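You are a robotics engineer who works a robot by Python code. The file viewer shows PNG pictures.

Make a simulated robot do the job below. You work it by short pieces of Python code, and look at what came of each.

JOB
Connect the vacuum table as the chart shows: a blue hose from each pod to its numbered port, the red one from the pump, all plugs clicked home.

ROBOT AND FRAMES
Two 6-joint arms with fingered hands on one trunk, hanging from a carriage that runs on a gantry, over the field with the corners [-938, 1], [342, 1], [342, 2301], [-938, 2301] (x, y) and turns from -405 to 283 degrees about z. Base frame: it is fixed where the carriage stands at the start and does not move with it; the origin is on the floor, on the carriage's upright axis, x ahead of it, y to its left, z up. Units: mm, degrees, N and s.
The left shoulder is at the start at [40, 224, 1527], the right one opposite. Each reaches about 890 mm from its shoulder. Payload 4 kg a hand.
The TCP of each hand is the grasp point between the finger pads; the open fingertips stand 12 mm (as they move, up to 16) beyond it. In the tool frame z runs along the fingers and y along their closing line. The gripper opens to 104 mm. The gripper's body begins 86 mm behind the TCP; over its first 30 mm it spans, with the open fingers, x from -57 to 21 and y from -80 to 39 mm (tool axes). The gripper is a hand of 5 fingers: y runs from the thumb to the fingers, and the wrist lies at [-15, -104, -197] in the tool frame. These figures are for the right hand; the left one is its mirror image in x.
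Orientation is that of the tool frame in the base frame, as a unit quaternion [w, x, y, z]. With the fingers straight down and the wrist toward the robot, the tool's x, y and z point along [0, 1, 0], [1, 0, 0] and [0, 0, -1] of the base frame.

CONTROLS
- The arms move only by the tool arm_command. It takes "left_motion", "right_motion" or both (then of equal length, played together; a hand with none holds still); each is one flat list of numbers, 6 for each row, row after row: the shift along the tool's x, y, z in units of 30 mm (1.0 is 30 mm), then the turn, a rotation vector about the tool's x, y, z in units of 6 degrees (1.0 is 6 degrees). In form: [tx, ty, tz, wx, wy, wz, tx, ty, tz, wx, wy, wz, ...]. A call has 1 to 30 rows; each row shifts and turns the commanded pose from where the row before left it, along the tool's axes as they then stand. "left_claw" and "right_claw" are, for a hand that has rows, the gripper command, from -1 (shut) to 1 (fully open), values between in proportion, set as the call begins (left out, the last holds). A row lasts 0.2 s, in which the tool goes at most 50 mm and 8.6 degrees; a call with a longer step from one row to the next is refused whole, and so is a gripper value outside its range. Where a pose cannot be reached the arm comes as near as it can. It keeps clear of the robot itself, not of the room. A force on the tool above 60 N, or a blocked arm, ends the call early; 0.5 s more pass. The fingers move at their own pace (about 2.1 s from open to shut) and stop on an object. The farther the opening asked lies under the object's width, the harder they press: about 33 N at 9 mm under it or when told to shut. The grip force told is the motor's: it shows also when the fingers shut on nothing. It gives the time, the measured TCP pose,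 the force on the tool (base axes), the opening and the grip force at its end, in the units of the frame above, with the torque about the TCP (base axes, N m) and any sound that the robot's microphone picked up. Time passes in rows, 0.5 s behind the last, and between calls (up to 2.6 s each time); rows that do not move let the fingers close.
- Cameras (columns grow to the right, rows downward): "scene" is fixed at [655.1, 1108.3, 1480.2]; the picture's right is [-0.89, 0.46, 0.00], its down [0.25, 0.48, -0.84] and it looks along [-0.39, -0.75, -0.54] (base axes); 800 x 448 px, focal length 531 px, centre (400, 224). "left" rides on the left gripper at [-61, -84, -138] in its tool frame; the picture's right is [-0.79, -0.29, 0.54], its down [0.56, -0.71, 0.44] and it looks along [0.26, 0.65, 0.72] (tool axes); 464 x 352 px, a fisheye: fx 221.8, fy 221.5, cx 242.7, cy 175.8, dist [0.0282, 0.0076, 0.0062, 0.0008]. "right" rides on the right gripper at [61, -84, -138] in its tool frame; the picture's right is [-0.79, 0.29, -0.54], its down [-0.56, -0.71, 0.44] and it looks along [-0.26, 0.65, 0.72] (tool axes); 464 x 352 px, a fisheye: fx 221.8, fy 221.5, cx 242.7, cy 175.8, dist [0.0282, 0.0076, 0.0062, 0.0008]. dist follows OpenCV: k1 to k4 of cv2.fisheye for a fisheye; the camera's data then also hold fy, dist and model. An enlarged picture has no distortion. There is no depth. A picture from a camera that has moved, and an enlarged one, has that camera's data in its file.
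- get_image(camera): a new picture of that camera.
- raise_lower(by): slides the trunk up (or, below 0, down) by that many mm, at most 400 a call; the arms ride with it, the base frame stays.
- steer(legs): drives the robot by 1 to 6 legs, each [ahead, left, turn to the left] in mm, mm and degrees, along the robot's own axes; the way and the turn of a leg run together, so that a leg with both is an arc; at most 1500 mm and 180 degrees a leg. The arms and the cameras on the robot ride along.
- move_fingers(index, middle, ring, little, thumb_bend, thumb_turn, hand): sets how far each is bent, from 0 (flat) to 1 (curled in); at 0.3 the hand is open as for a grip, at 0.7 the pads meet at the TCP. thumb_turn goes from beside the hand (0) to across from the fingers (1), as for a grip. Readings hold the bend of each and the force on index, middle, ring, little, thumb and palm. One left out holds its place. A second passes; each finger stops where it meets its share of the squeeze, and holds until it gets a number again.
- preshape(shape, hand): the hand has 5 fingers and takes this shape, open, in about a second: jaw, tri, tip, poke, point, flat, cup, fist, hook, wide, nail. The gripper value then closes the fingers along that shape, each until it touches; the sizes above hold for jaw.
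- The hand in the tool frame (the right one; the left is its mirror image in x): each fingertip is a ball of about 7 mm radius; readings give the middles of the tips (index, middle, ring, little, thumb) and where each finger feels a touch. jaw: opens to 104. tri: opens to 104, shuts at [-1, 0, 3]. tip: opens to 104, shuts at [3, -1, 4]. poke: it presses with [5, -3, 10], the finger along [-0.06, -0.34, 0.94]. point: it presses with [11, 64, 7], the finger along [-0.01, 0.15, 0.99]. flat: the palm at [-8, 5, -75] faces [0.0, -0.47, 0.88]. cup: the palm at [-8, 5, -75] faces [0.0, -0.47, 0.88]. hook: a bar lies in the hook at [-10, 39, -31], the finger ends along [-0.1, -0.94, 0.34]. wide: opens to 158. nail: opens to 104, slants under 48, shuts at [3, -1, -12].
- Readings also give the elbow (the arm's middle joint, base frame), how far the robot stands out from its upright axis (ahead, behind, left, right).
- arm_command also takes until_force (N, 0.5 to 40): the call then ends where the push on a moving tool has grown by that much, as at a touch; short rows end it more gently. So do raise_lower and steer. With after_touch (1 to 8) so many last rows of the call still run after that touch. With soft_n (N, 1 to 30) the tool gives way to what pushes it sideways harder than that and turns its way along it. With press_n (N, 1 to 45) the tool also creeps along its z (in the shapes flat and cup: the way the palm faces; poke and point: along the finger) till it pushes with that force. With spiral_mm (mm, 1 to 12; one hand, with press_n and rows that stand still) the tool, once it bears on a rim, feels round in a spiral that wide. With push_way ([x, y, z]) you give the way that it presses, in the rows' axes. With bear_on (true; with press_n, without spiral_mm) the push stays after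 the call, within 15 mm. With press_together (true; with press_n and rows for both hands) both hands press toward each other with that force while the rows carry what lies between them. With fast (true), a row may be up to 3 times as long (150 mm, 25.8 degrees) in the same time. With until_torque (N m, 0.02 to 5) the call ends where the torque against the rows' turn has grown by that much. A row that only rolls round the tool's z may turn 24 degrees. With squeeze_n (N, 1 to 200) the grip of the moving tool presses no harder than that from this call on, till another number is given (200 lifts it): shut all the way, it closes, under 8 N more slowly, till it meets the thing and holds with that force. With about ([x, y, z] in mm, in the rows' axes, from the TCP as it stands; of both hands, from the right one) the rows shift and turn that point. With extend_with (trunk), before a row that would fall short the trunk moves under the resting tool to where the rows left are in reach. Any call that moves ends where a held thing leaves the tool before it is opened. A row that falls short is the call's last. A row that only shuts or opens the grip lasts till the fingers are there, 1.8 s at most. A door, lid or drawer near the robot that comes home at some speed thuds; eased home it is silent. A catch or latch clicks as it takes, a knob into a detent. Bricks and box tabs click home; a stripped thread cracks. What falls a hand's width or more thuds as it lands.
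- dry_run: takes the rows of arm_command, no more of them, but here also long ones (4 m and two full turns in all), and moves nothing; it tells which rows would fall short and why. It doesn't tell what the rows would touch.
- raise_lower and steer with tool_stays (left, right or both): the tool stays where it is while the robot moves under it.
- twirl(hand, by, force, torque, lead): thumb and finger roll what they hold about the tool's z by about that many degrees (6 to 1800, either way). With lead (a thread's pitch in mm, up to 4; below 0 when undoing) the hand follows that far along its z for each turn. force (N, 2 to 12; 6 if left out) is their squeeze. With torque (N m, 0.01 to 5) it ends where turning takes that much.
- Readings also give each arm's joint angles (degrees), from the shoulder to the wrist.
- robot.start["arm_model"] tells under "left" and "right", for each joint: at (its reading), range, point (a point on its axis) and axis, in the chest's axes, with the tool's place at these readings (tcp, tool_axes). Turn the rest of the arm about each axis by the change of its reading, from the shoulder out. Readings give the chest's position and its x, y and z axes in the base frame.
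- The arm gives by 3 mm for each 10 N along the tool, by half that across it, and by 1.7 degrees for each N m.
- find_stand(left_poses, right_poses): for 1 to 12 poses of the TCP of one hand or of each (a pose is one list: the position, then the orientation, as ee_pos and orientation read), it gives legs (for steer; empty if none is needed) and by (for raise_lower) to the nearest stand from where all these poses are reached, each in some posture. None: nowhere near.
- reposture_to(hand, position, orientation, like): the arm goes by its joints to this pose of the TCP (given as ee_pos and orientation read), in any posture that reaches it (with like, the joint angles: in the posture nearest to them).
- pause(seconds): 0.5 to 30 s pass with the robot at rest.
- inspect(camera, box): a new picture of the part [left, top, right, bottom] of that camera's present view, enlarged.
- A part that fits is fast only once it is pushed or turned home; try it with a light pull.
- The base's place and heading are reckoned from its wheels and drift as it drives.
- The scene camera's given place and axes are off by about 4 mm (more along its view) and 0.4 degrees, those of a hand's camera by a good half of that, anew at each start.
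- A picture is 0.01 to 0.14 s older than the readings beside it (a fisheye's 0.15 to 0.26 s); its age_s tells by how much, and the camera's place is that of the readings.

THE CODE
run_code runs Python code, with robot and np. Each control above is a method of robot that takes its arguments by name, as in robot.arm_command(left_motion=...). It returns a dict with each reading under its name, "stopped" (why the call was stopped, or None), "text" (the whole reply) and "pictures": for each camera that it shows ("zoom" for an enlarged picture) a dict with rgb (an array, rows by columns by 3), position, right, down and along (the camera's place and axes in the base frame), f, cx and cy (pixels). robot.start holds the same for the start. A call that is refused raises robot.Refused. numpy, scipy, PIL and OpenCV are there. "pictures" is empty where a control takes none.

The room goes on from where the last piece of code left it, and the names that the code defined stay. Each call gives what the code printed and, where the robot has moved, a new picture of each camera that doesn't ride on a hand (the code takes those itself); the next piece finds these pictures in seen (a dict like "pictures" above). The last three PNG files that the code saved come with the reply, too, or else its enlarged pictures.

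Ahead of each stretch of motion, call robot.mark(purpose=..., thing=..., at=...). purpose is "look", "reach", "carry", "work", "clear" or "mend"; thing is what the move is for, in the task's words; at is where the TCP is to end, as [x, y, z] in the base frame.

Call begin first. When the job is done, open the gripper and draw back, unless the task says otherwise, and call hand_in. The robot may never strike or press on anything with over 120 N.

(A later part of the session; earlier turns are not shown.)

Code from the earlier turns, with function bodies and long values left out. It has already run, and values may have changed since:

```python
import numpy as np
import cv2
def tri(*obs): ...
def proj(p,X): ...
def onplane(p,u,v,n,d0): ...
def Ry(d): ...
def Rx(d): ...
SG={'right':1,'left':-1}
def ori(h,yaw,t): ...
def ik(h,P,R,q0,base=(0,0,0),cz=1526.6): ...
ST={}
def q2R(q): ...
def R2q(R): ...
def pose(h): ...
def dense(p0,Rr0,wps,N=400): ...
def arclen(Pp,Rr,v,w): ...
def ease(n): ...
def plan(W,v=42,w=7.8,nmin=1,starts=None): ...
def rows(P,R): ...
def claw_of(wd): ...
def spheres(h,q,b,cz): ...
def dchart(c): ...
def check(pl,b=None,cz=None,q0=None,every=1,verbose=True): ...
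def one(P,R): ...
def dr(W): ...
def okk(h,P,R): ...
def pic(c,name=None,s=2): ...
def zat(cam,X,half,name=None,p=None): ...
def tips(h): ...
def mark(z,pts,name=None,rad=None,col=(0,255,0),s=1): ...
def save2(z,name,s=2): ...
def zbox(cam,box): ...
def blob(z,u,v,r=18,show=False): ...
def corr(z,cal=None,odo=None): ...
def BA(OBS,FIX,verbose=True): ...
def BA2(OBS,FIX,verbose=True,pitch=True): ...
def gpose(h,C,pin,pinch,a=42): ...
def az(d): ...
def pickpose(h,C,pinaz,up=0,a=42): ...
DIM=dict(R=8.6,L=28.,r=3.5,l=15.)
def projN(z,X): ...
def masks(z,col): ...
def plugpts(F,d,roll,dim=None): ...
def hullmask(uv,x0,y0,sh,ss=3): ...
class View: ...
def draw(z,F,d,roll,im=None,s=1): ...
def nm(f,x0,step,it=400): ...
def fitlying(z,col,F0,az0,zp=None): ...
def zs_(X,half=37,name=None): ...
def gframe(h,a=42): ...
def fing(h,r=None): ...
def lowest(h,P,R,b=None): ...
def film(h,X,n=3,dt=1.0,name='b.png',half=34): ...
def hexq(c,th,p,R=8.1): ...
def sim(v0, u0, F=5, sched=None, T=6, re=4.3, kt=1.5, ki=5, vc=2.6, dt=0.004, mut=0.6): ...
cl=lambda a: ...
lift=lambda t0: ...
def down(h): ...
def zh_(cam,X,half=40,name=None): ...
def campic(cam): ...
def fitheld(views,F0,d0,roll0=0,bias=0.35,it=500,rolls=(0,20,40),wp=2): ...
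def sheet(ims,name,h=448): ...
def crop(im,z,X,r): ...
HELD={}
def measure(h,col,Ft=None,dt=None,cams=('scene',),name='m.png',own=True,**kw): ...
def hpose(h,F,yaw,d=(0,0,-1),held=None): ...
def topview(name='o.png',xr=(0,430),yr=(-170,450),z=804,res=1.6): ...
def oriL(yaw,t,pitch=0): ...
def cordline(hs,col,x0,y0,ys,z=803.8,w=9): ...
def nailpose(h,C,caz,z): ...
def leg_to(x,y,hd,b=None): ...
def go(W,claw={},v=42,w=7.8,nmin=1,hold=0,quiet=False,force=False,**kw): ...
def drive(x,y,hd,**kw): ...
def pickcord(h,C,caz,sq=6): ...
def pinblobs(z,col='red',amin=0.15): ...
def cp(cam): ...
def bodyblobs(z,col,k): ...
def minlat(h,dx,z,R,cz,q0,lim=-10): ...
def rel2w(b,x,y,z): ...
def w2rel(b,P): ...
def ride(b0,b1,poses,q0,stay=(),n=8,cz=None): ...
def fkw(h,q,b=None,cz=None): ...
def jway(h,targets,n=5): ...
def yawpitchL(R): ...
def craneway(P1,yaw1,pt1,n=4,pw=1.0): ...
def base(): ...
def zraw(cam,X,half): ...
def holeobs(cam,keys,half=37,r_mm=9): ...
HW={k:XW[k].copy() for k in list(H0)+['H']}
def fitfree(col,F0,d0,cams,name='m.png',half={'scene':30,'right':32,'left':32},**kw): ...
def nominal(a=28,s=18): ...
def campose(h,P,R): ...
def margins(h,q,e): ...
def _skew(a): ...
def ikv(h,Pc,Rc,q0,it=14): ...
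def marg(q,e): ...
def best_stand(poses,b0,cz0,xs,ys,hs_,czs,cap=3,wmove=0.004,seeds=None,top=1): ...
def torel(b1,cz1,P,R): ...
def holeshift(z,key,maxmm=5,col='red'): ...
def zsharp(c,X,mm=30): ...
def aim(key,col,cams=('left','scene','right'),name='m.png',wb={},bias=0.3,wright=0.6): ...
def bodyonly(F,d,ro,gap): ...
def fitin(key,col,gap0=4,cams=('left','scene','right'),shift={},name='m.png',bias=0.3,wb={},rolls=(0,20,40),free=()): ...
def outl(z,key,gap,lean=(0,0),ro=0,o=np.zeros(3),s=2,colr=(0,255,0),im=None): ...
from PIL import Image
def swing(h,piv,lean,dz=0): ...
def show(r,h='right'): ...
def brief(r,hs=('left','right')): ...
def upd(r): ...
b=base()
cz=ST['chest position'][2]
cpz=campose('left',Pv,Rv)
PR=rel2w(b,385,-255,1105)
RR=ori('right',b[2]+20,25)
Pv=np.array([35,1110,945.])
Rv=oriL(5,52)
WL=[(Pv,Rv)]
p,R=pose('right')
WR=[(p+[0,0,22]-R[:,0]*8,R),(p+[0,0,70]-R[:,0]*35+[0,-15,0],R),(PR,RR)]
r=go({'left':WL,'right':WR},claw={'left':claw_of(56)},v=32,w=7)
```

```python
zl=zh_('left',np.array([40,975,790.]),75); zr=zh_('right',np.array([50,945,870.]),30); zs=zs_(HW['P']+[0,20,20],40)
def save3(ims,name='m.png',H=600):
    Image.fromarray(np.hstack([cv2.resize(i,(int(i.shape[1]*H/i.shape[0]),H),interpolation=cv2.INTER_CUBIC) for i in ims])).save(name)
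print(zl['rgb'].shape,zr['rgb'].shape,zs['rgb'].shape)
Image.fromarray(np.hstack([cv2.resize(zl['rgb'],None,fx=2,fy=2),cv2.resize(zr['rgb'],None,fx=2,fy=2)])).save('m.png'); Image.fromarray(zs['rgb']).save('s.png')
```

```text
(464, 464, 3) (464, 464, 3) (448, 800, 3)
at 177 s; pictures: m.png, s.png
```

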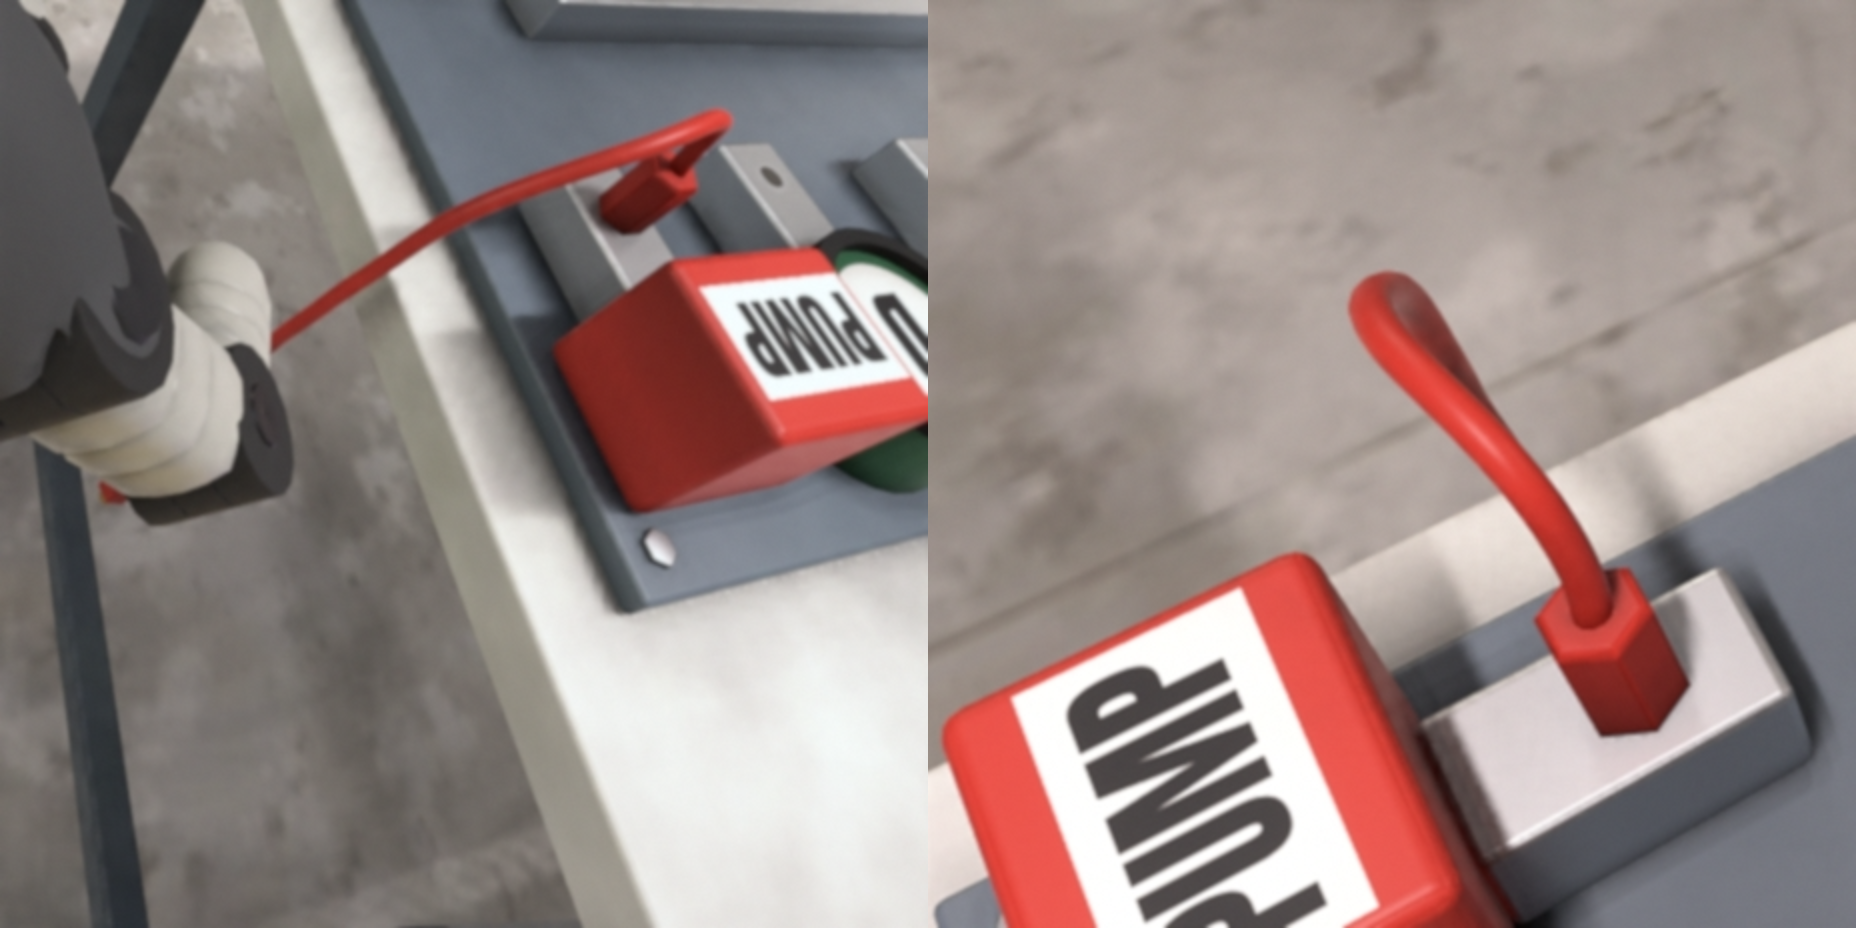

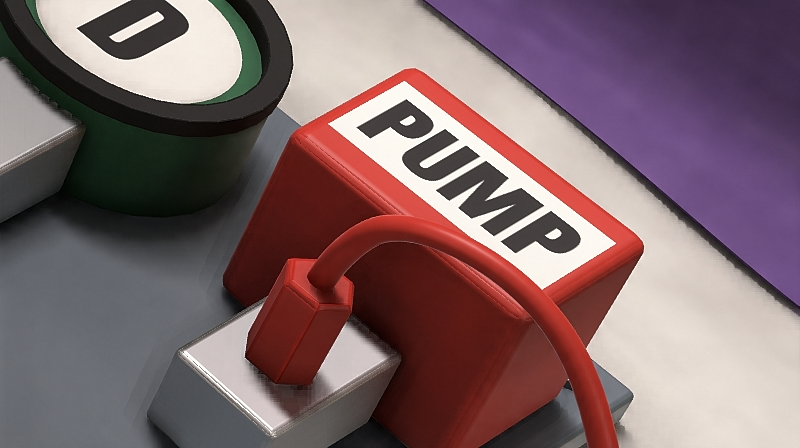

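```python
LPs=[(715,122),(660,140),(600,163),(520,190),(450,218),(380,265),(330,302),(275,340),(110,492)]
RPs=[((1385-928)/2,290/2),((1440-928)/2,340/2),((1478-928)/2,392/2)]
for azp in (100,105,110,115):
    n=np.array([-np.sin(np.radians(azp)),np.cos(np.radians(azp)),0]); d0=n@HW['P']
    X=np.array([onplane(zl,u/2,v/2,n,d0) for u,v in LPs]); print(azp,X.round().astype(int).tolist()); print('   in right',(projN(zr,X)*2+[928,0]).round().astype(int).tolist()); print('   in scene',(projN(zs,X[:5])).round().astype(int).tolist())
print(zl['position'],zr['position'])
```

```text
100 [[58, 911, 896], [54, 934, 894], [51, 955, 889], [45, 985, 886], [42, 1006, 880], [40, 1018, 860], [38, 1025, 841], [36, 1035, 823], [33, 1053, 704]]
   in right [[1522, 492], [1435, 393], [1365, 316], [1270, 207], [1210, 144], [1211, 166], [1222, 197], [1226, 219], [1355, 457]]
   in scene [[395, 238], [496, 313], [588, 393], [724, 496], [822, 585]]
105 [[56, 916, 900], [47, 950, 906], [39, 979, 909], [30, 1014, 915], [24, 1037, 916], [20, 1050, 903], [18, 1057, 891], [16, 1067, 880], [11, 1083, 797]]
   in right [[1485, 459], [1321, 295], [1192, 169], [1034, 11], [938, -81], [924, -74], [928, -53], [921, -43], [1047, 174]]
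   in scene [[428, 241], [603, 321], [757, 400], [963, 496], [1105, 572]]
110 [[47, 938, 915], [23, 1002, 945], [9, 1042, 962], [-5, 1079, 980], [-12, 1099, 988], [-15, 1109, 985], [-17, 1114, 981], [-20, 1121, 978], [-23, 1131, 943]]
   in right [[1332, 327], [926, -43], [672, -272], [422, -499], [293, -615], [263, -628], [257, -623], [240, -628], [338, -478]]
   in scene [[566, 256], [985, 350], [1282, 423], [1598, 495], [1779, 541]]
115 [[91, 834, 844], [431, 105, 272], [-426, 1943, 1725], [-158, 1368, 1267], [-120, 1287, 1205], [-108, 1262, 1195], [-102, 1250, 1194], [-96, 1237, 1189], [-88, 1220, 1216]]
   in right [[2015, 919], [4683, 3173], [54786, 45612], [-5405, -5360], [-3353, -3630], [-3014, -3374], [-2910, -3311], [-2748, -3193], [-3193, -3724]]
   in scene [[-25, 195], [-1977, 126], [-13404, -218], [8851, 479], [5636, 364]]
[ -54.5 1173.2 1073.4] [  57.1  695.8 1254.4]
at 177 s; pictures: none, as the robot has not moved
```

```python
SPs=[(325,275),(360,238),(400,229),(450,240),(500,272),(545,315),(580,365),(602,440)]
for azp in (95,97,99):
    n=np.array([-np.sin(np.radians(azp)),np.cos(np.radians(azp)),0]); d0=n@HW['P']
    X=np.array([onplane(zl,u/2,v/2,n,d0) for u,v in LPs]); print(azp,X.round().astype(int).tolist()); print('   in right',(projN(zr,X)*2+[928,0]).round().astype(int).tolist())
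    X=np.array([onplane(zs,u,v,n,d0) for u,v in SPs]); print('  scene',X.round().astype(int).tolist()); print('   in right',(projN(zr,X)*2+[928,0]).round().astype(int).tolist());print('   in left',(projN(zl,X)*2).round().astype(int).tolist())
```

```text
95 [[59, 908, 894], [58, 926, 888], [56, 943, 879], [54, 968, 869], [53, 987, 858], [52, 998, 832], [51, 1005, 809], [50, 1014, 785], [49, 1032, 640]]
   in right [[1539, 506], [1491, 440], [1452, 390], [1396, 313], [1362, 269], [1374, 302], [1390, 339], [1402, 369], [1529, 617]]
  scene [[60, 902, 873], [60, 905, 890], [59, 911, 900], [58, 921, 907], [57, 932, 908], [56, 943, 905], [56, 953, 899], [55, 963, 884]]
   in right [[1591, 601], [1557, 537], [1520, 474], [1478, 405], [1439, 347], [1408, 303], [1388, 278], [1383, 283]]
   in left [[683, 158], [713, 129], [722, 112], [715, 102], [691, 103], [658, 112], [619, 127], [561, 160]]
97 [[59, 909, 895], [57, 929, 890], [54, 947, 882], [51, 974, 875], [49, 993, 865], [47, 1005, 842], [46, 1012, 821], [45, 1022, 798], [43, 1040, 663]]
   in right [[1533, 501], [1472, 425], [1423, 365], [1353, 277], [1310, 226], [1318, 256], [1332, 290], [1341, 317], [1469, 562]]
  scene [[60, 902, 873], [60, 905, 890], [59, 911, 900], [58, 920, 906], [56, 931, 907], [55, 942, 904], [54, 952, 897], [53, 963, 882]]
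   in right [[1591, 602], [1556, 538], [1519, 477], [1474, 411], [1434, 356], [1401, 315], [1380, 292], [1374, 298]]
   in left [[683, 159], [713, 130], [722, 114], [715, 105], [692, 108], [659, 119], [620, 136], [562, 171]]
99 [[59, 910, 896], [55, 932, 892], [52, 952, 886], [48, 981, 882], [44, 1001, 875], [42, 1013, 853], [41, 1021, 834], [40, 1031, 814], [37, 1048, 690]]
   in right [[1526, 495], [1449, 405], [1387, 334], [1301, 233], [1247, 174], [1251, 199], [1263, 231], [1269, 255], [1397, 496]]
  scene [[60, 902, 873], [60, 905, 890], [59, 911, 900], [57, 920, 905], [55, 931, 906], [54, 942, 902], [52, 952, 896], [50, 962, 880]]
   in right [[1591, 602], [1556, 539], [1517, 480], [1471, 416], [1429, 364], [1395, 326], [1372, 306], [1365, 314]]
   in left [[683, 159], [713, 130], [722, 115], [716, 108], [692, 113], [659, 126], [621, 145], [563, 181]]
at 177 s; pictures: none, as the robot has not moved
```

```python
robot.mark(purpose='mend',thing='red hose hanging over the bench end',at=[52.,1000.,735.])
r=upd(robot.raise_lower(by=-200)); brief(r); print(r['chest position'])
a=pic('left','l.png')
zl2=zh_('left',np.array([52,1000,740.]),90); Image.fromarray(cv2.resize(zl2['rgb'],None,fx=2,fy=2)).save('m.png')
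```

```text
left pos [35.6, 1109.9, 746.8] F [1.3, 0.2, -0.5] M [0.03, -0.01, 0.02] w 55.7 g 0.1
right pos [120.6, 745.9, 906.6] F [0.8, 0.1, -0.6] M [0.02, 0.01, -0.01] w 29.5 g 0.0
[-318.6, 891.7, 1378.7]
at 180 s; pictures: scene, l.png, m.png
```

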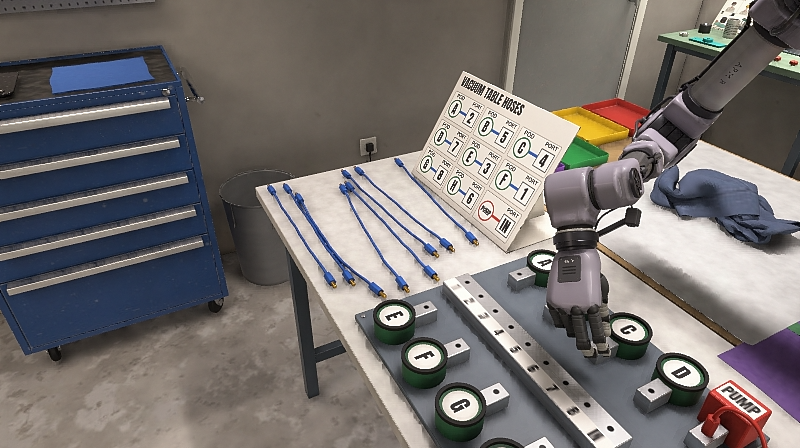

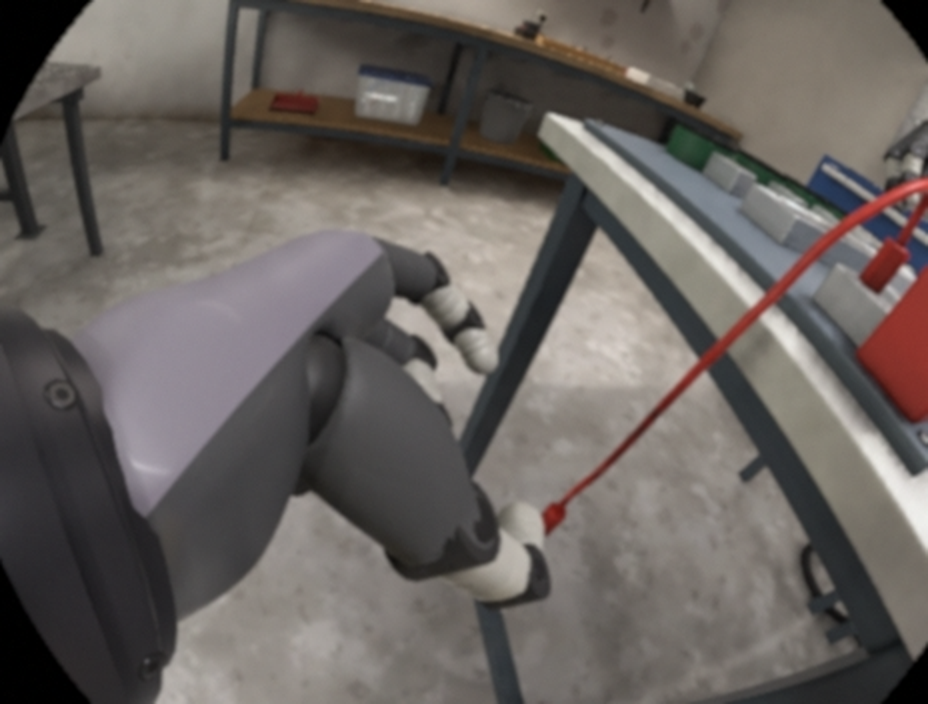

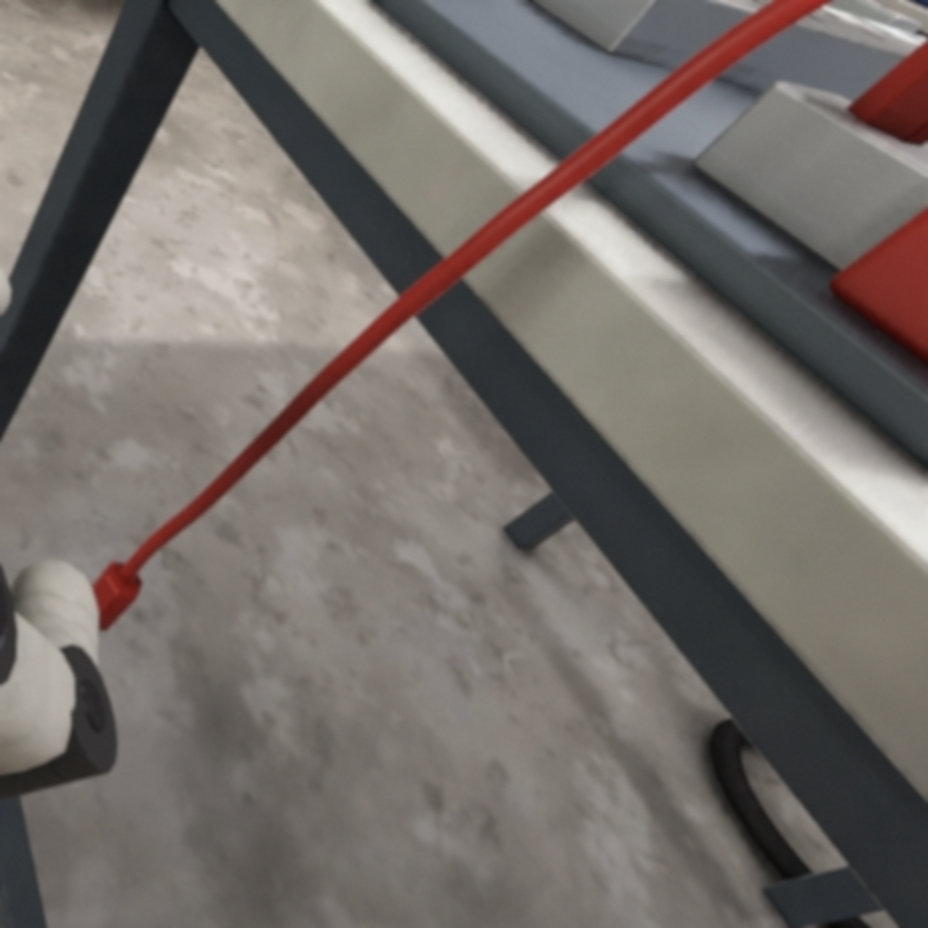

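```python
LP2=[(800,0),(700,72),(600,152),(500,230),(400,312),(300,407),(250,455),(200,505),(160,537),(128,572)]
for azp in (93,95,97,99):
    n=np.array([-np.sin(np.radians(azp)),np.cos(np.radians(azp)),0]); d0=n@HW['P']
    X=np.array([onplane(zl2,u/2,v/2,n,d0) for u,v in LP2]); 
    Xs=np.array([onplane(zs,u,v,n,d0) for u,v in SPs]); A=np.r_[[HW['P']+[0,0,30]],Xs,X[X[:,2]<Xs[-1,2]-8]]
    print(azp,X.round().astype(int).tolist(),'len',np.linalg.norm(np.diff(A,axis=0),axis=1).sum().round())
    print('   in first left view',(projN(zl,X)*2).round().astype(int).tolist())
print(tri((zl,110/2,492/2),(zl2,100/2,622/2)))
for i in range(3):
    z=zh_('left',np.array([52,1000,740.]),90); m,_=masks(z,'red'); row=m[220]; print((row*np.arange(464)).sum()/row.sum(), z.get('age_s'))
```

```text
93 [[56, 978, 861], [56, 986, 844], [55, 993, 824], [55, 1001, 801], [54, 1009, 774], [54, 1015, 736], [54, 1018, 713], [54, 1021, 687], [54, 1026, 668], [53, 1028, 645]] len 350.0
   in first left view [[475, 200], [425, 230], [377, 265], [325, 300], [272, 339], [220, 385], [193, 410], [165, 436], [139, 455], [120, 474]]
95 [[53, 984, 862], [52, 992, 845], [52, 999, 826], [51, 1008, 804], [50, 1016, 778], [50, 1022, 742], [49, 1025, 721], [49, 1028, 695], [49, 1033, 678], [48, 1035, 655]] len 342.0
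   in first left view [[465, 210], [415, 241], [367, 275], [316, 311], [263, 349], [212, 394], [185, 418], [158, 444], [132, 463], [114, 482]]
97 [[49, 991, 862], [48, 999, 847], [47, 1006, 828], [46, 1015, 807], [45, 1024, 783], [44, 1029, 749], [44, 1033, 729], [44, 1035, 705], [43, 1041, 689], [43, 1042, 668]] len 334.0
   in first left view [[452, 222], [403, 253], [355, 287], [304, 323], [252, 361], [202, 405], [176, 428], [149, 454], [124, 472], [107, 490]]
99 [[45, 998, 863], [43, 1008, 848], [42, 1015, 830], [41, 1024, 811], [39, 1032, 788], [38, 1038, 757], [38, 1041, 738], [37, 1044, 716], [37, 1050, 701], [36, 1051, 682]] len 328.0
   in first left view [[437, 237], [388, 269], [341, 303], [290, 338], [239, 376], [191, 418], [165, 441], [139, 465], [114, 484], [97, 501]]
(array([  58.6, 1016.2,  593.7]), [1.2, 1.2])
134.38371749503682 0.207
134.35962366012689 0.207
134.40004354538158 0.207
at 180 s; pictures: 613_zoom.png, 615_zoom.png, 617_zoom.png
```

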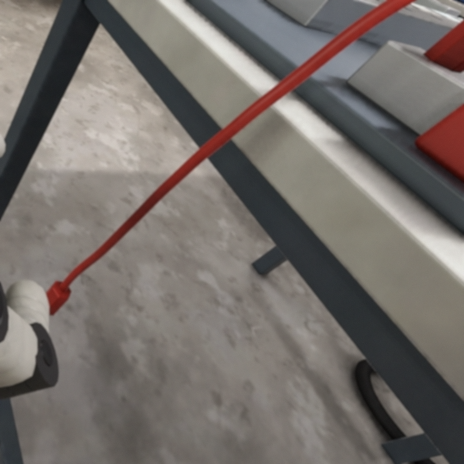

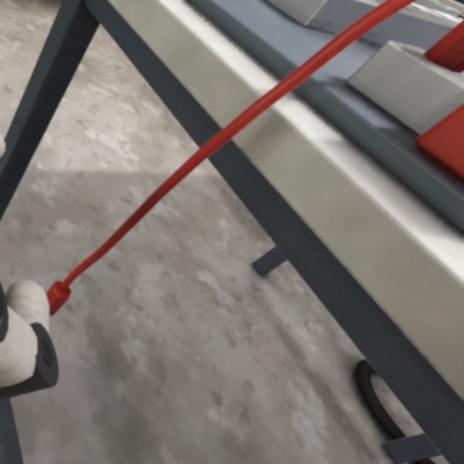

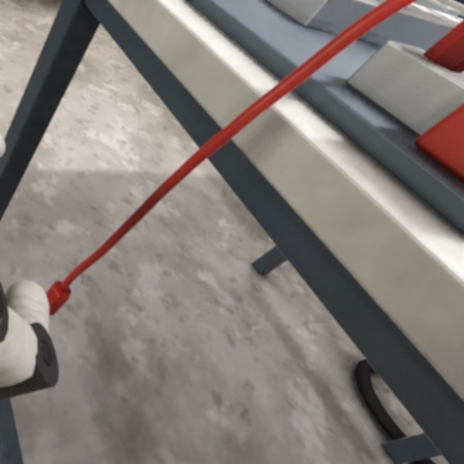

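```python
def nominal(a=28,s=18,h='right',dy=0):
    d=np.array([-SG[h]*np.sin(np.radians(a)),np.sin(np.radians(dy)),np.cos(np.radians(a))]); d/=np.linalg.norm(d); return (np.array([-SG[h]*1.2,0.5,3.5])+s*d,d)
print(SG)
b=base(); cz=ST['chest position'][2]; Fh=np.array([58.6,1016,594.])
for yaw in (0,-10,-20,-30):
    Pg,Rg=hpose('left',Fh,yaw,held=nominal(27,19,'left')); q,e,pts=ik('left',Pg,Rg,ST['left_joint angles'],b,cz); print(yaw,Pg,q.round(),round(e,1),pts[3].round(),pts[-1].round())
Pg,Rg=hpose('left',Fh,-12,held=nominal(27,19,'left'))
for off in (40,60):
    cpz=campose('left',Pg+az(78)*off+[0,0,10],Rg); print(off,proj(cpz,Fh),proj(cpz,Fh+[0,0,30]),proj(cpz,Fh-[0,0,15]))
HL=(np.array([3,-0.5,23.]),np.array([0.22,-0.15,0.96])/np.linalg.norm([0.22,-0.15,0.96]))
for yaw in (-15,-30,-45):
    Pi,Ri=hpose('left',HW['IN'],yaw,held=HL); Pa,Ra=hpose('left',HW['IN']+[0,0,60],yaw,held=HL)
    print(yaw); best_stand([('left',Pi,Ri,[-10,0,0,80,40,-50,-20]),('left',Pa,Ra,[-10,0,0,80,40,-50,-20])],b,1578,np.arange(-330,-100,20),np.arange(600,860,20),np.arange(-20,21,5),[1500,1540,1578],cap=6)
```

```text
{'right': 1, 'left': -1}
0 [  58.1 1016.5  616.7] [ 14. -10.   0.  33.  57. -26. -54.] 0.0 [-217. 1091. 1057.] [ -13. 1100.  746.]
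-10 [  58.2 1016.6  616.7] [ 23.  -8.   0.  19.  65. -31. -69.] 3.6 [-172. 1114. 1076.] [   0. 1110.  750.]
-20 [  58.3 1016.7  616.7] [ 25.  -8.   0.  19.  59. -37. -71.] 14.0 [-164. 1117. 1081.] [  12. 1116.  759.]
-30 [  58.4 1016.7  616.7] [ 26.  -8.   0.  19.  54. -43. -73.] 25.4 [-155. 1117. 1086.] [  22. 1119.  769.]
40 [290.7 223.3] [292.8 206. ] [289.8 230.4]
60 [309.9 216. ] [314.4 198. ] [308.  223.5]
-15
stand [-310.  740.  -10. 1500.] margins [6.7 6. ]
    left [ -5  -4  82  20 -34 -16]
    left [ -7  -5  95  16 -44 -11]
-30
stand [-310.  760.   -5. 1578.] margins [6.4 6.1]
    left [ 12  -3  50  50 -33 -58]
    left [  5  -5  71  36 -43 -42]
-45
stand [-310.  840.  -15. 1578.] margins [7.3 7.8]
    left [ 13  -2  49  53 -37 -63]
    left [  5  -3  71  40 -47 -48]
at 180 s; pictures: none, as the robot has not moved
```

```python
Pg,Rg=hpose('left',Fh,-12,held=nominal(27,19,'left'))
robot.mark(purpose='mend',thing='red hose free plug hanging beside the bench',at=[float(x) for x in Pg])
r=upd(robot.preshape(shape='tri',hand='left'))
r=upd(robot.raise_lower(by=-60,tool_stays='right')); brief(r); print(r['chest position'])
W={'left':[(Pg+az(78)*52+[0,0,8],Rg)]}; check(plan(W))
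r=go(W,claw={'left':claw_of(44)},v=25,w=6,hold=2)
F,d,ro=fitfree('red',Fh,[0,0.05,-1],('left',),bias=0.8); a=pic('left','l.png')
```

```text
left pos [36.5, 1109.4, 685.9] F [-0.1, -0.3, 0.6] M [0.01, 0.0, 0.0] w 103.0 g 0.0
right pos [120.3, 745.8, 906.2] F [-0.3, 0.2, -0.6] M [0.05, -0.04, 0.0] w 29.5 g 0.0
[-317.2, 891.1, 1321.2]
left ikerr 0.0 chart (677, 'elbow', 5) qend [  8.  -6.   0.  58.  43. -49. -42.] maxdq 8.0 j2min -6.0 j6 -54.0 -49.0
9 rows, t 184.2
left pos [67.0, 1067.9, 623.9] F [-0.3, 0.7, 0.1] M [0.02, -0.04, 0.03] w 43.6 g 0.1
F [  65.7 1010.3  580. ] d [   1.    2. -100.] tip [  65.8 1010.6  564.8] roll 43 score 364
at 184 s; pictures: scene, m.png, l.png
```

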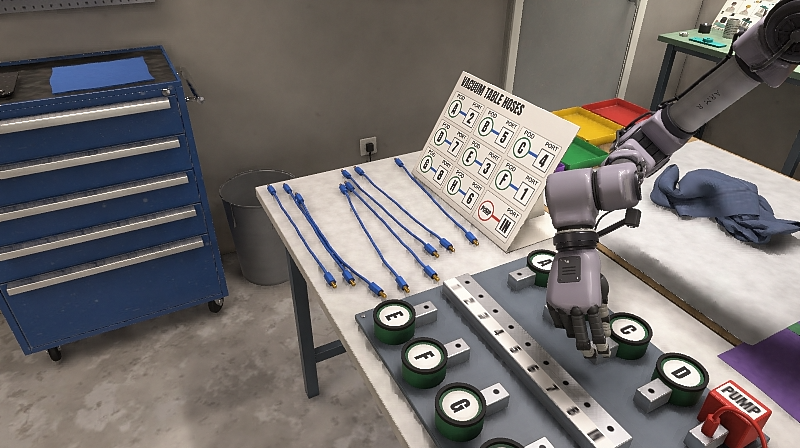

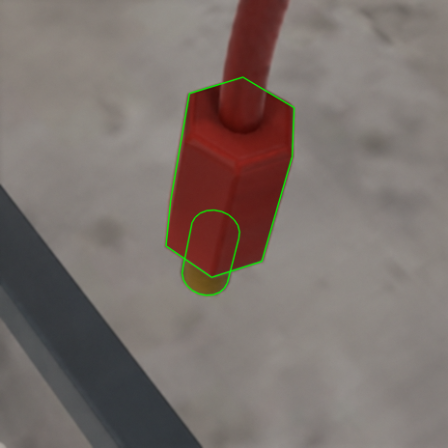

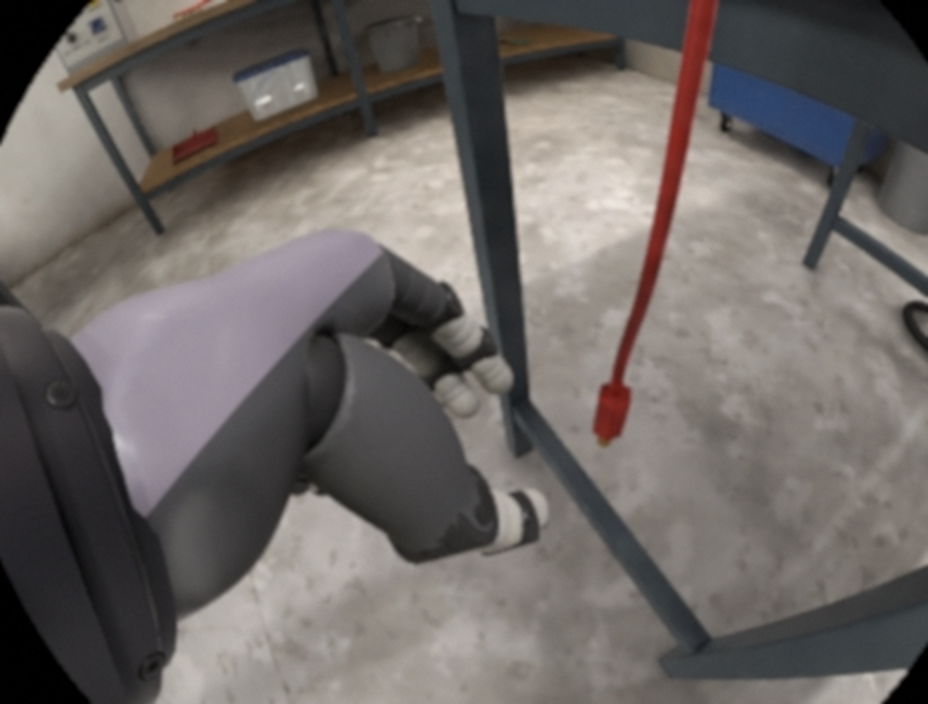

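```python
zc=zh_('left',F-7*d,32); rear=F-d*DIM['L']; u,v=projN(zc,rear)
print('rear single',rear,'tri',tri((zc,u,v),(zl2,125/2,574/2)), 'in zl2',projN(zl2,rear)*2,projN(zl2,F)*2,'in zl',projN(zl,F)*2)
F2,d2,ro2,sc=fitheld([View(zc,'red',F-7*d,42),View(zl2,'red',F-15*d,30)],F,d,bias=0.5); print(F2,d2*100,sc)
sheet([crop(draw(z,F2,d2,ro2),z,F2-7*d2,38) for z in (zc,zl2)],'m.png')
```

```text
rear single [  65.4 1009.7  609.8] tri (array([  62.5, 1014.2,  619.6]), [1.6, 1.6]) in zl2 [122.9 582.6] [ 93. 616.] in zl [113.1 484.9]
[  65.4 1010.4  580.7] [ -0.5   3.4 -99.9] 564.5307170168876
at 184 s; pictures: m.png
```

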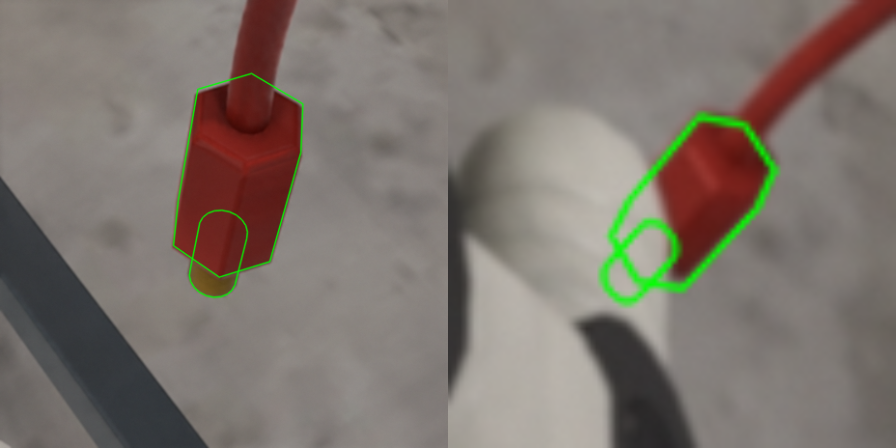

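```python
Fh=np.array([64.7,1011.2,582.5])
Pg,Rg=hpose('left',Fh,-15,held=nominal(26,19,'left'))
W={'left':[(Pg+az(75)*22,Rg),(Pg+az(75)*2,Rg)]}; check(plan(W))
r=go(W,claw={'left':claw_of(38)},v=12,w=4,hold=1)
F,d,ro=fitfree('red',Fh,[0,0.02,-1],('left',),bias=0.6); a=pic('left','l.png'); p,R=pose('left'); print('tool',R.T@(F-p),nominal(26,19,'left')[0])
```

```text
left ikerr 0.0 chart (634, 'cam', 2) qend [ 10. -11.   0.  51.  40. -44. -47.] maxdq 8.0 j2min -11.0 j6 -49.0 -44.0
8 rows, t 185.8
left pos [64.7, 1012.5, 605.5] F [0.2, 0.0, 0.4] M [-0.01, 0.01, 0.01] w 38.7 g 0.0
F [  65.8 1007.2  582.2] d [   2.    2. -100.] tip [  66.1 1007.5  567. ] roll 40 score 363
tool [ 5.8  2.4 23.1] [ 9.5  0.5 20.6]
at 186 s; pictures: scene, m.png, l.png
```

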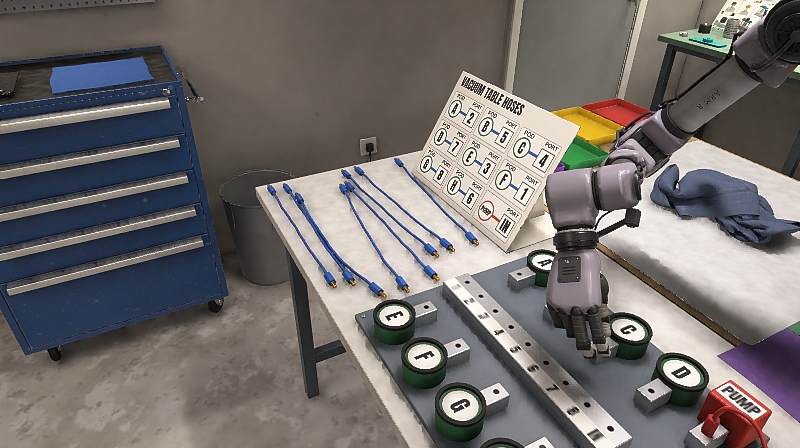

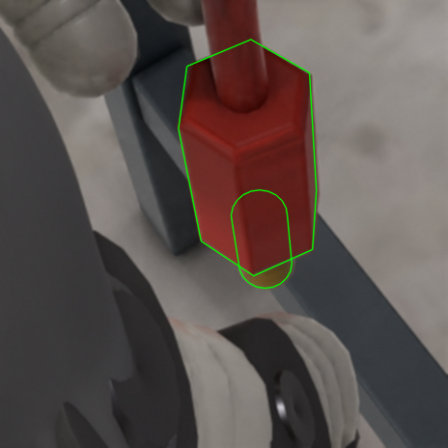

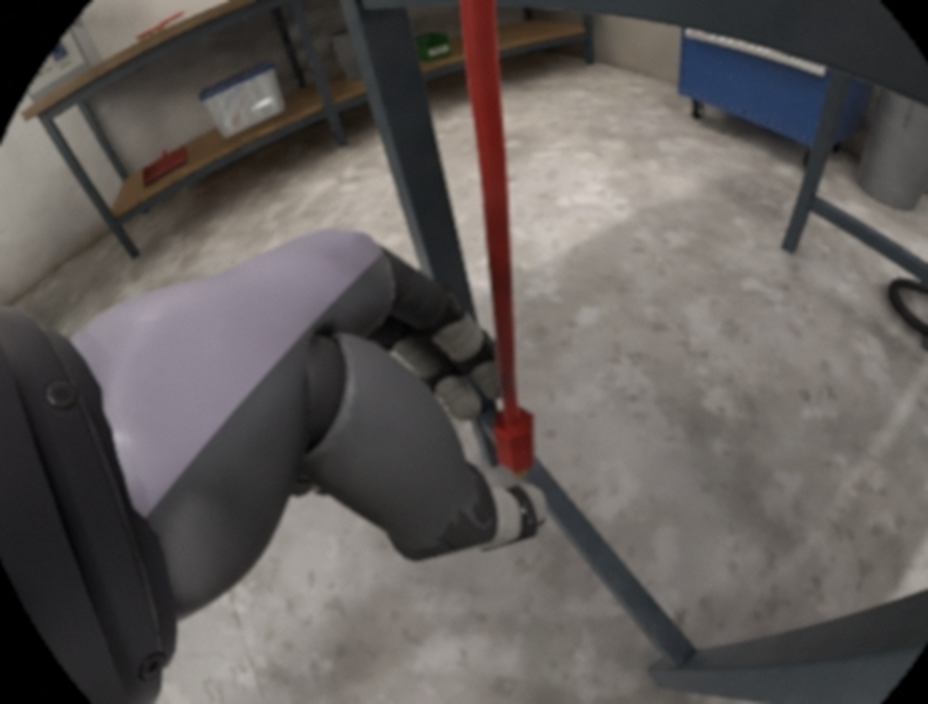

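```python
Fh=np.array([65.2,1007.6,583.0])
Pg,Rg=hpose('left',Fh,-15,held=nominal(26,19,'left'))
r=go({'left':[(Pg,Rg)]},v=6,w=4,quiet=True)
r=upd(robot.arm_command(left_motion=[0.]*6*2,left_claw=-1,squeeze_n=12)); brief(r,['left']); fing('left',r)
HELD['left']=(*nominal(26,19,'left'),0)
F,d=measure('left','red',cams=(),bias=0.3); a=pic('left','l.png')
```

```text
Traceback (most recent call last):
  File "code103", line 4, in <module>
    r=go({'left':[(Pg,Rg)]},v=6,w=4,quiet=True)
  File "code45", line 8, in go
    if 'fall short' in t: raise RuntimeError('not moved: '+' '.join(l for l in t.split('\n') if 'fingertips' not in l))
                          ^^^^^^^^^^^^^^^^^^^^^^^^^^^^^^^^^^^^^^^^^^^^^^^^^^^^^^^^^^^^^^^^^^^^^^^^^^^^^^^^^^^^^^^^^^^^^
RuntimeError: not moved: left hand would fall short: row 1 (row 1: the arm would meet the robot's body; short by 4.0 mm and 0.0 degrees; another posture of the arm reaches the last pose; with extend_with the robot looks for a place from which the rows are in reach)
at 186 s; pictures: scene
```

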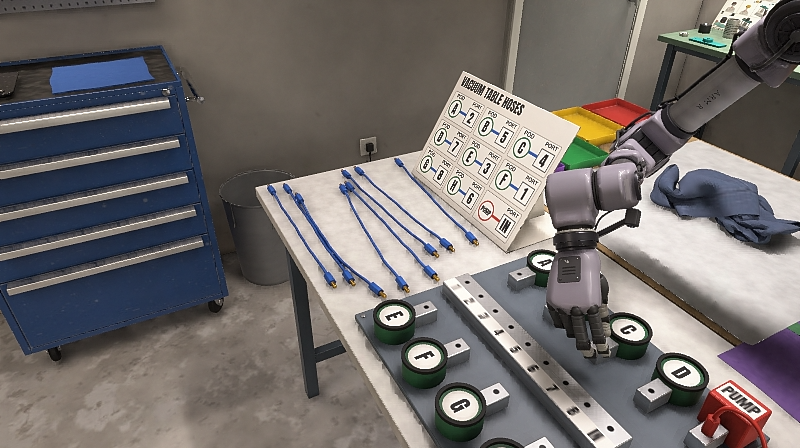

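```python
Pg,Rg=hpose('left',Fh,-21,held=nominal(28,19,'left')); print(ik('left',Pg,Rg,ST['left_joint angles'],base(),ST['chest position'][2])[:2])
r=go({'left':[(Pg,Rg)]},v=6,w=4,quiet=True)
r=upd(robot.arm_command(left_motion=[0.]*6*2,left_claw=-1,squeeze_n=12)); brief(r,['left']); fing('left',r)
HELD['left']=(*nominal(28,19,'left'),0)
F,d=measure('left','red',cams=(),bias=0.3); a=pic('left','l.png')
```

```text
(array([ 14.2, -10.2,   0. ,  44.4,  43.8, -48.3, -53. ]), np.float64(8.843659000605251e-13))
left pos [64.0, 1009.5, 604.6] F [-0.5, 0.0, -0.5] M [0.01, -0.03, 0.03] w 9.8 g 10.9
left bend [0.68, 0.68, 0.98, 0.99, 0.66, 1.0] ff [4.2, 5.7, 0.0, 0.0, 9.5, 0.0] tips [-6.5, 10.4, 3.7] [-0.3, -12.9, 2.7] touch [[-3.0, 7.3, 1.9], [8.1, 6.3, 3.4], None, None, [0.7, -7.6, 1.6]]
left F [  74.5 1001.1  582.7] d [ 30. -28. -91.] tip [ 79.1 996.8 568.9] | tool F [ 6.7 12.8 21.2] d [29. 38. 88.] a=18.2 roll 20 score 159
at 189 s; pictures: scene, m.png, l.png
```

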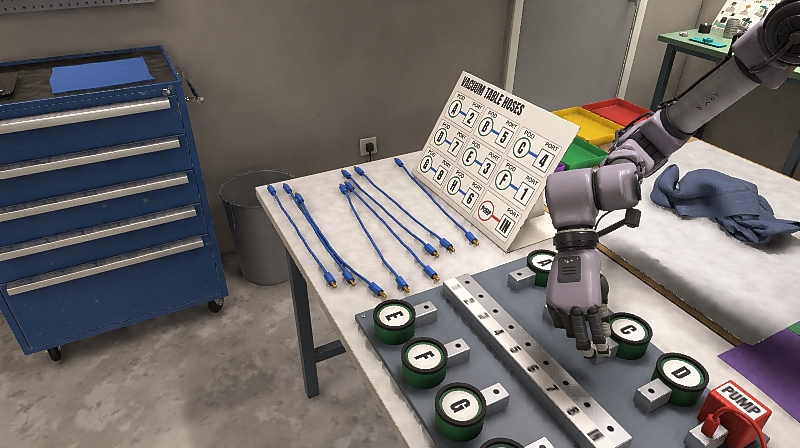

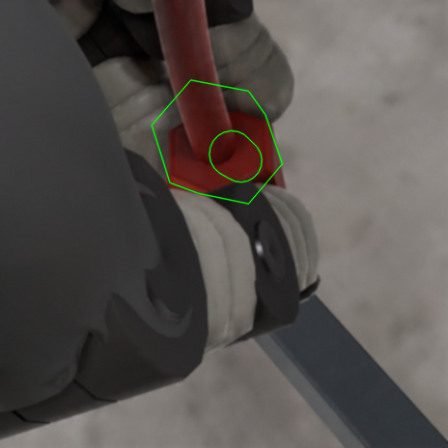

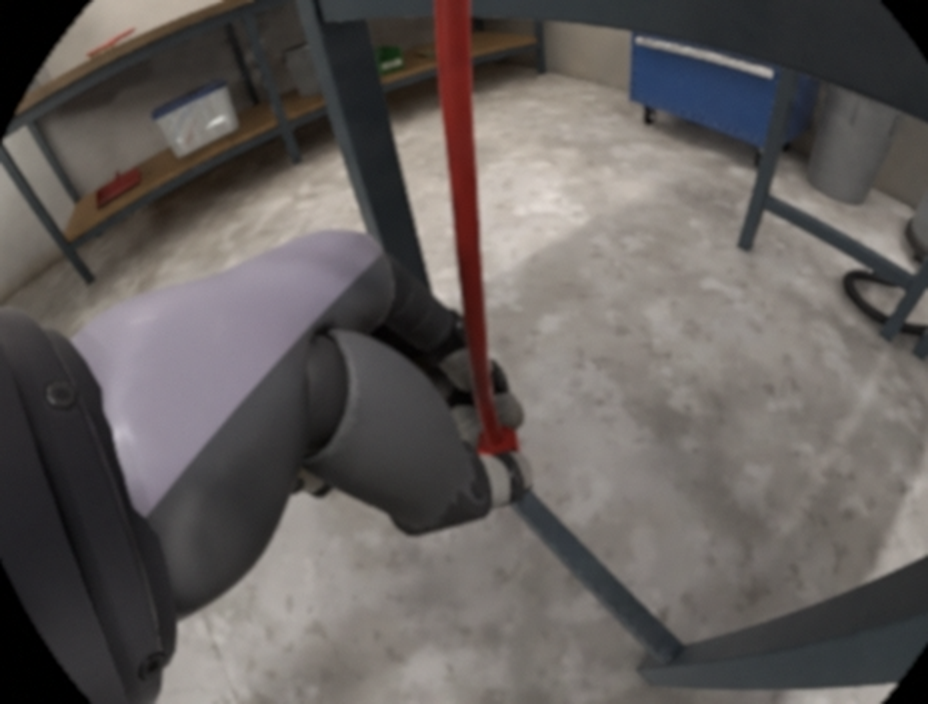

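```python
p,R=pose('left'); z=zh_('left',p,24); Image.fromarray(cv2.resize(z['rgb'],None,fx=1.5,fy=1.5)).save('a.png')
Fn,dn=nominal(28,19,'left'); im=draw(z,p+R@Fn,R@dn,40,s=1.5); 
Fn,dn=nominal(22,23,'left'); Fn=Fn+[0,-1.5,0]; im2=draw(z,p+R@Fn,R@dn,40,s=1.5); save3([im,im2],'a.png',696)
```

```text
at 189 s; pictures: a.png
```

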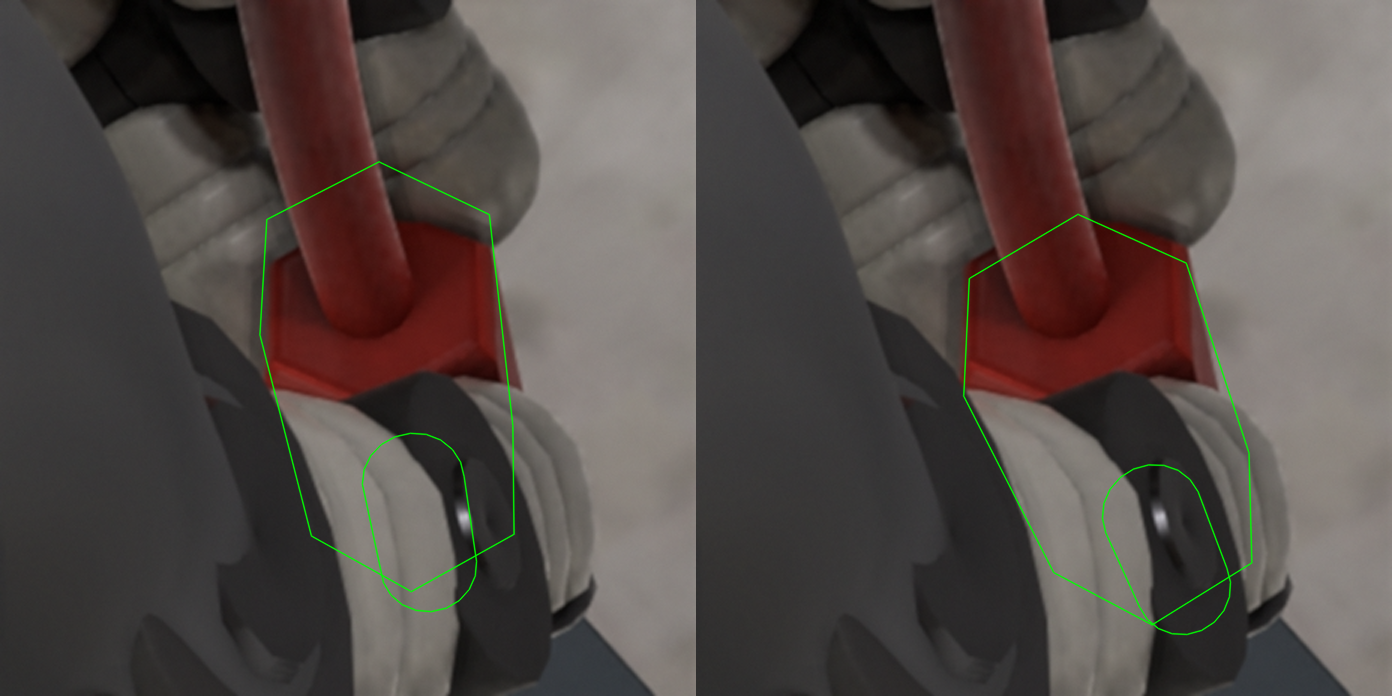

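```python
Fn,dn=nominal(22,23,'left'); HELD['left']=(Fn+[0,-1.5,0],dn,40.)
robot.mark(purpose='carry',thing='red hose free plug to port IN',at=[float(x) for x in HW['IN']+[0,0,50]])
r=upd(robot.raise_lower(by=255)); brief(r); fing('left',r); print(r['chest position'])
a=pic('left','l.png'); a=pic('right','r.png')
```

```text
left pos [65.6, 1010.1, 861.3] F [0.4, 0.7, 0.0] M [-0.02, 0.0, -0.01] w 8.2 g 12.2
right pos [119.6, 745.4, 1159.5] F [0.7, 0.1, 0.4] M [-0.02, 0.0, 0.0] w 29.5 g 0.1
left bend [0.69, 0.68, 1.0, 1.0, 0.66, 1.0] ff [4.3, 7.4, 0.0, 0.0, 11.1, 0.0] tips [-5.7, 8.6, 3.1] [1.2, -13.1, 3.4] touch [[-3.0, 6.1, 2.0], [9.2, 5.5, 3.8], None, None, [2.6, -7.6, 3.5]]
[-318.8, 891.6, 1571.9]
at 192 s; pictures: scene, l.png, r.png
```

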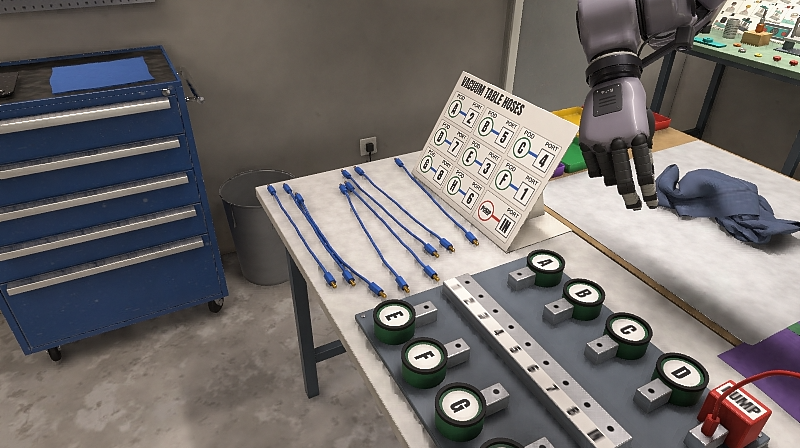

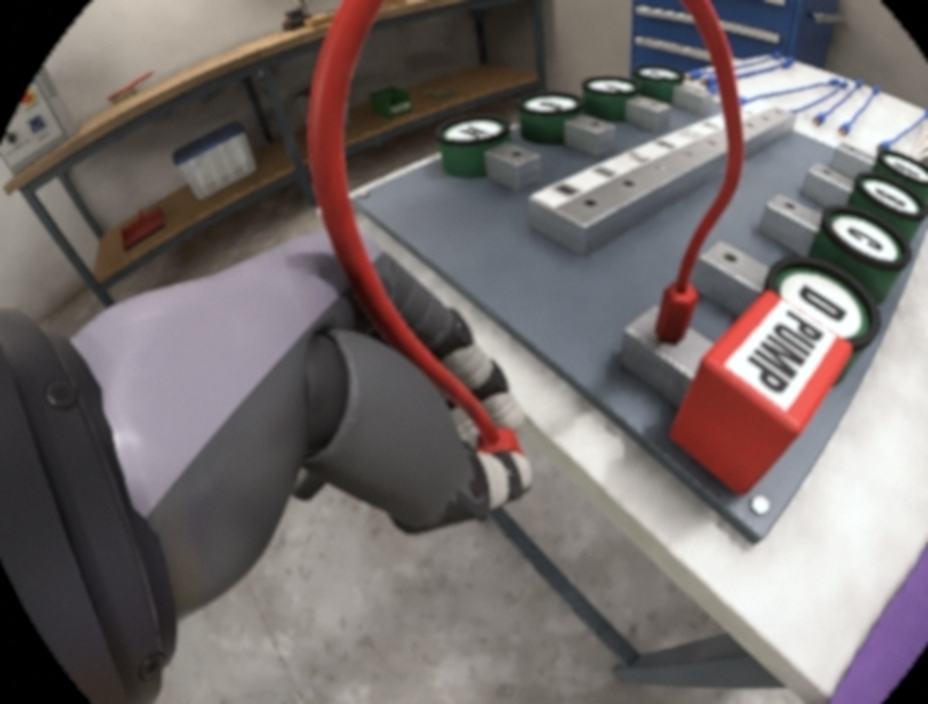

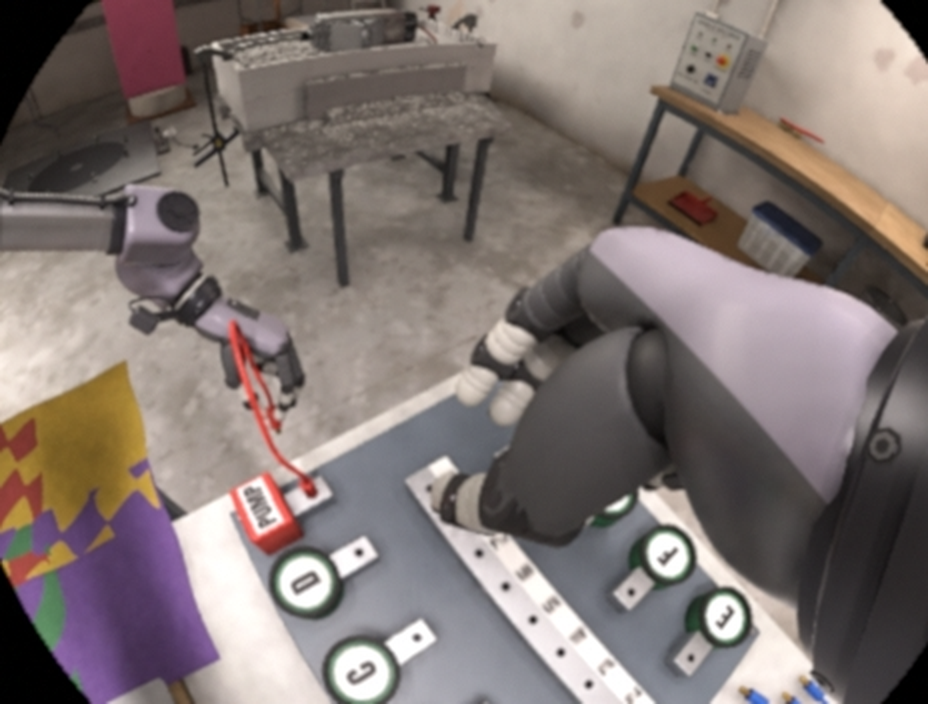

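```python
F,d=measure('left','red',cams=('right',),bias=0.3)
```

```text
left F [  59.5 1005.4  836.3] d [-11. -21. -97.] tip [  57.8 1002.1  821.6] | tool F [ 5.9 -4.1 25.1] d [25. -3. 97.] a=14.3 roll 61 score 414
at 192 s; pictures: m.png
```

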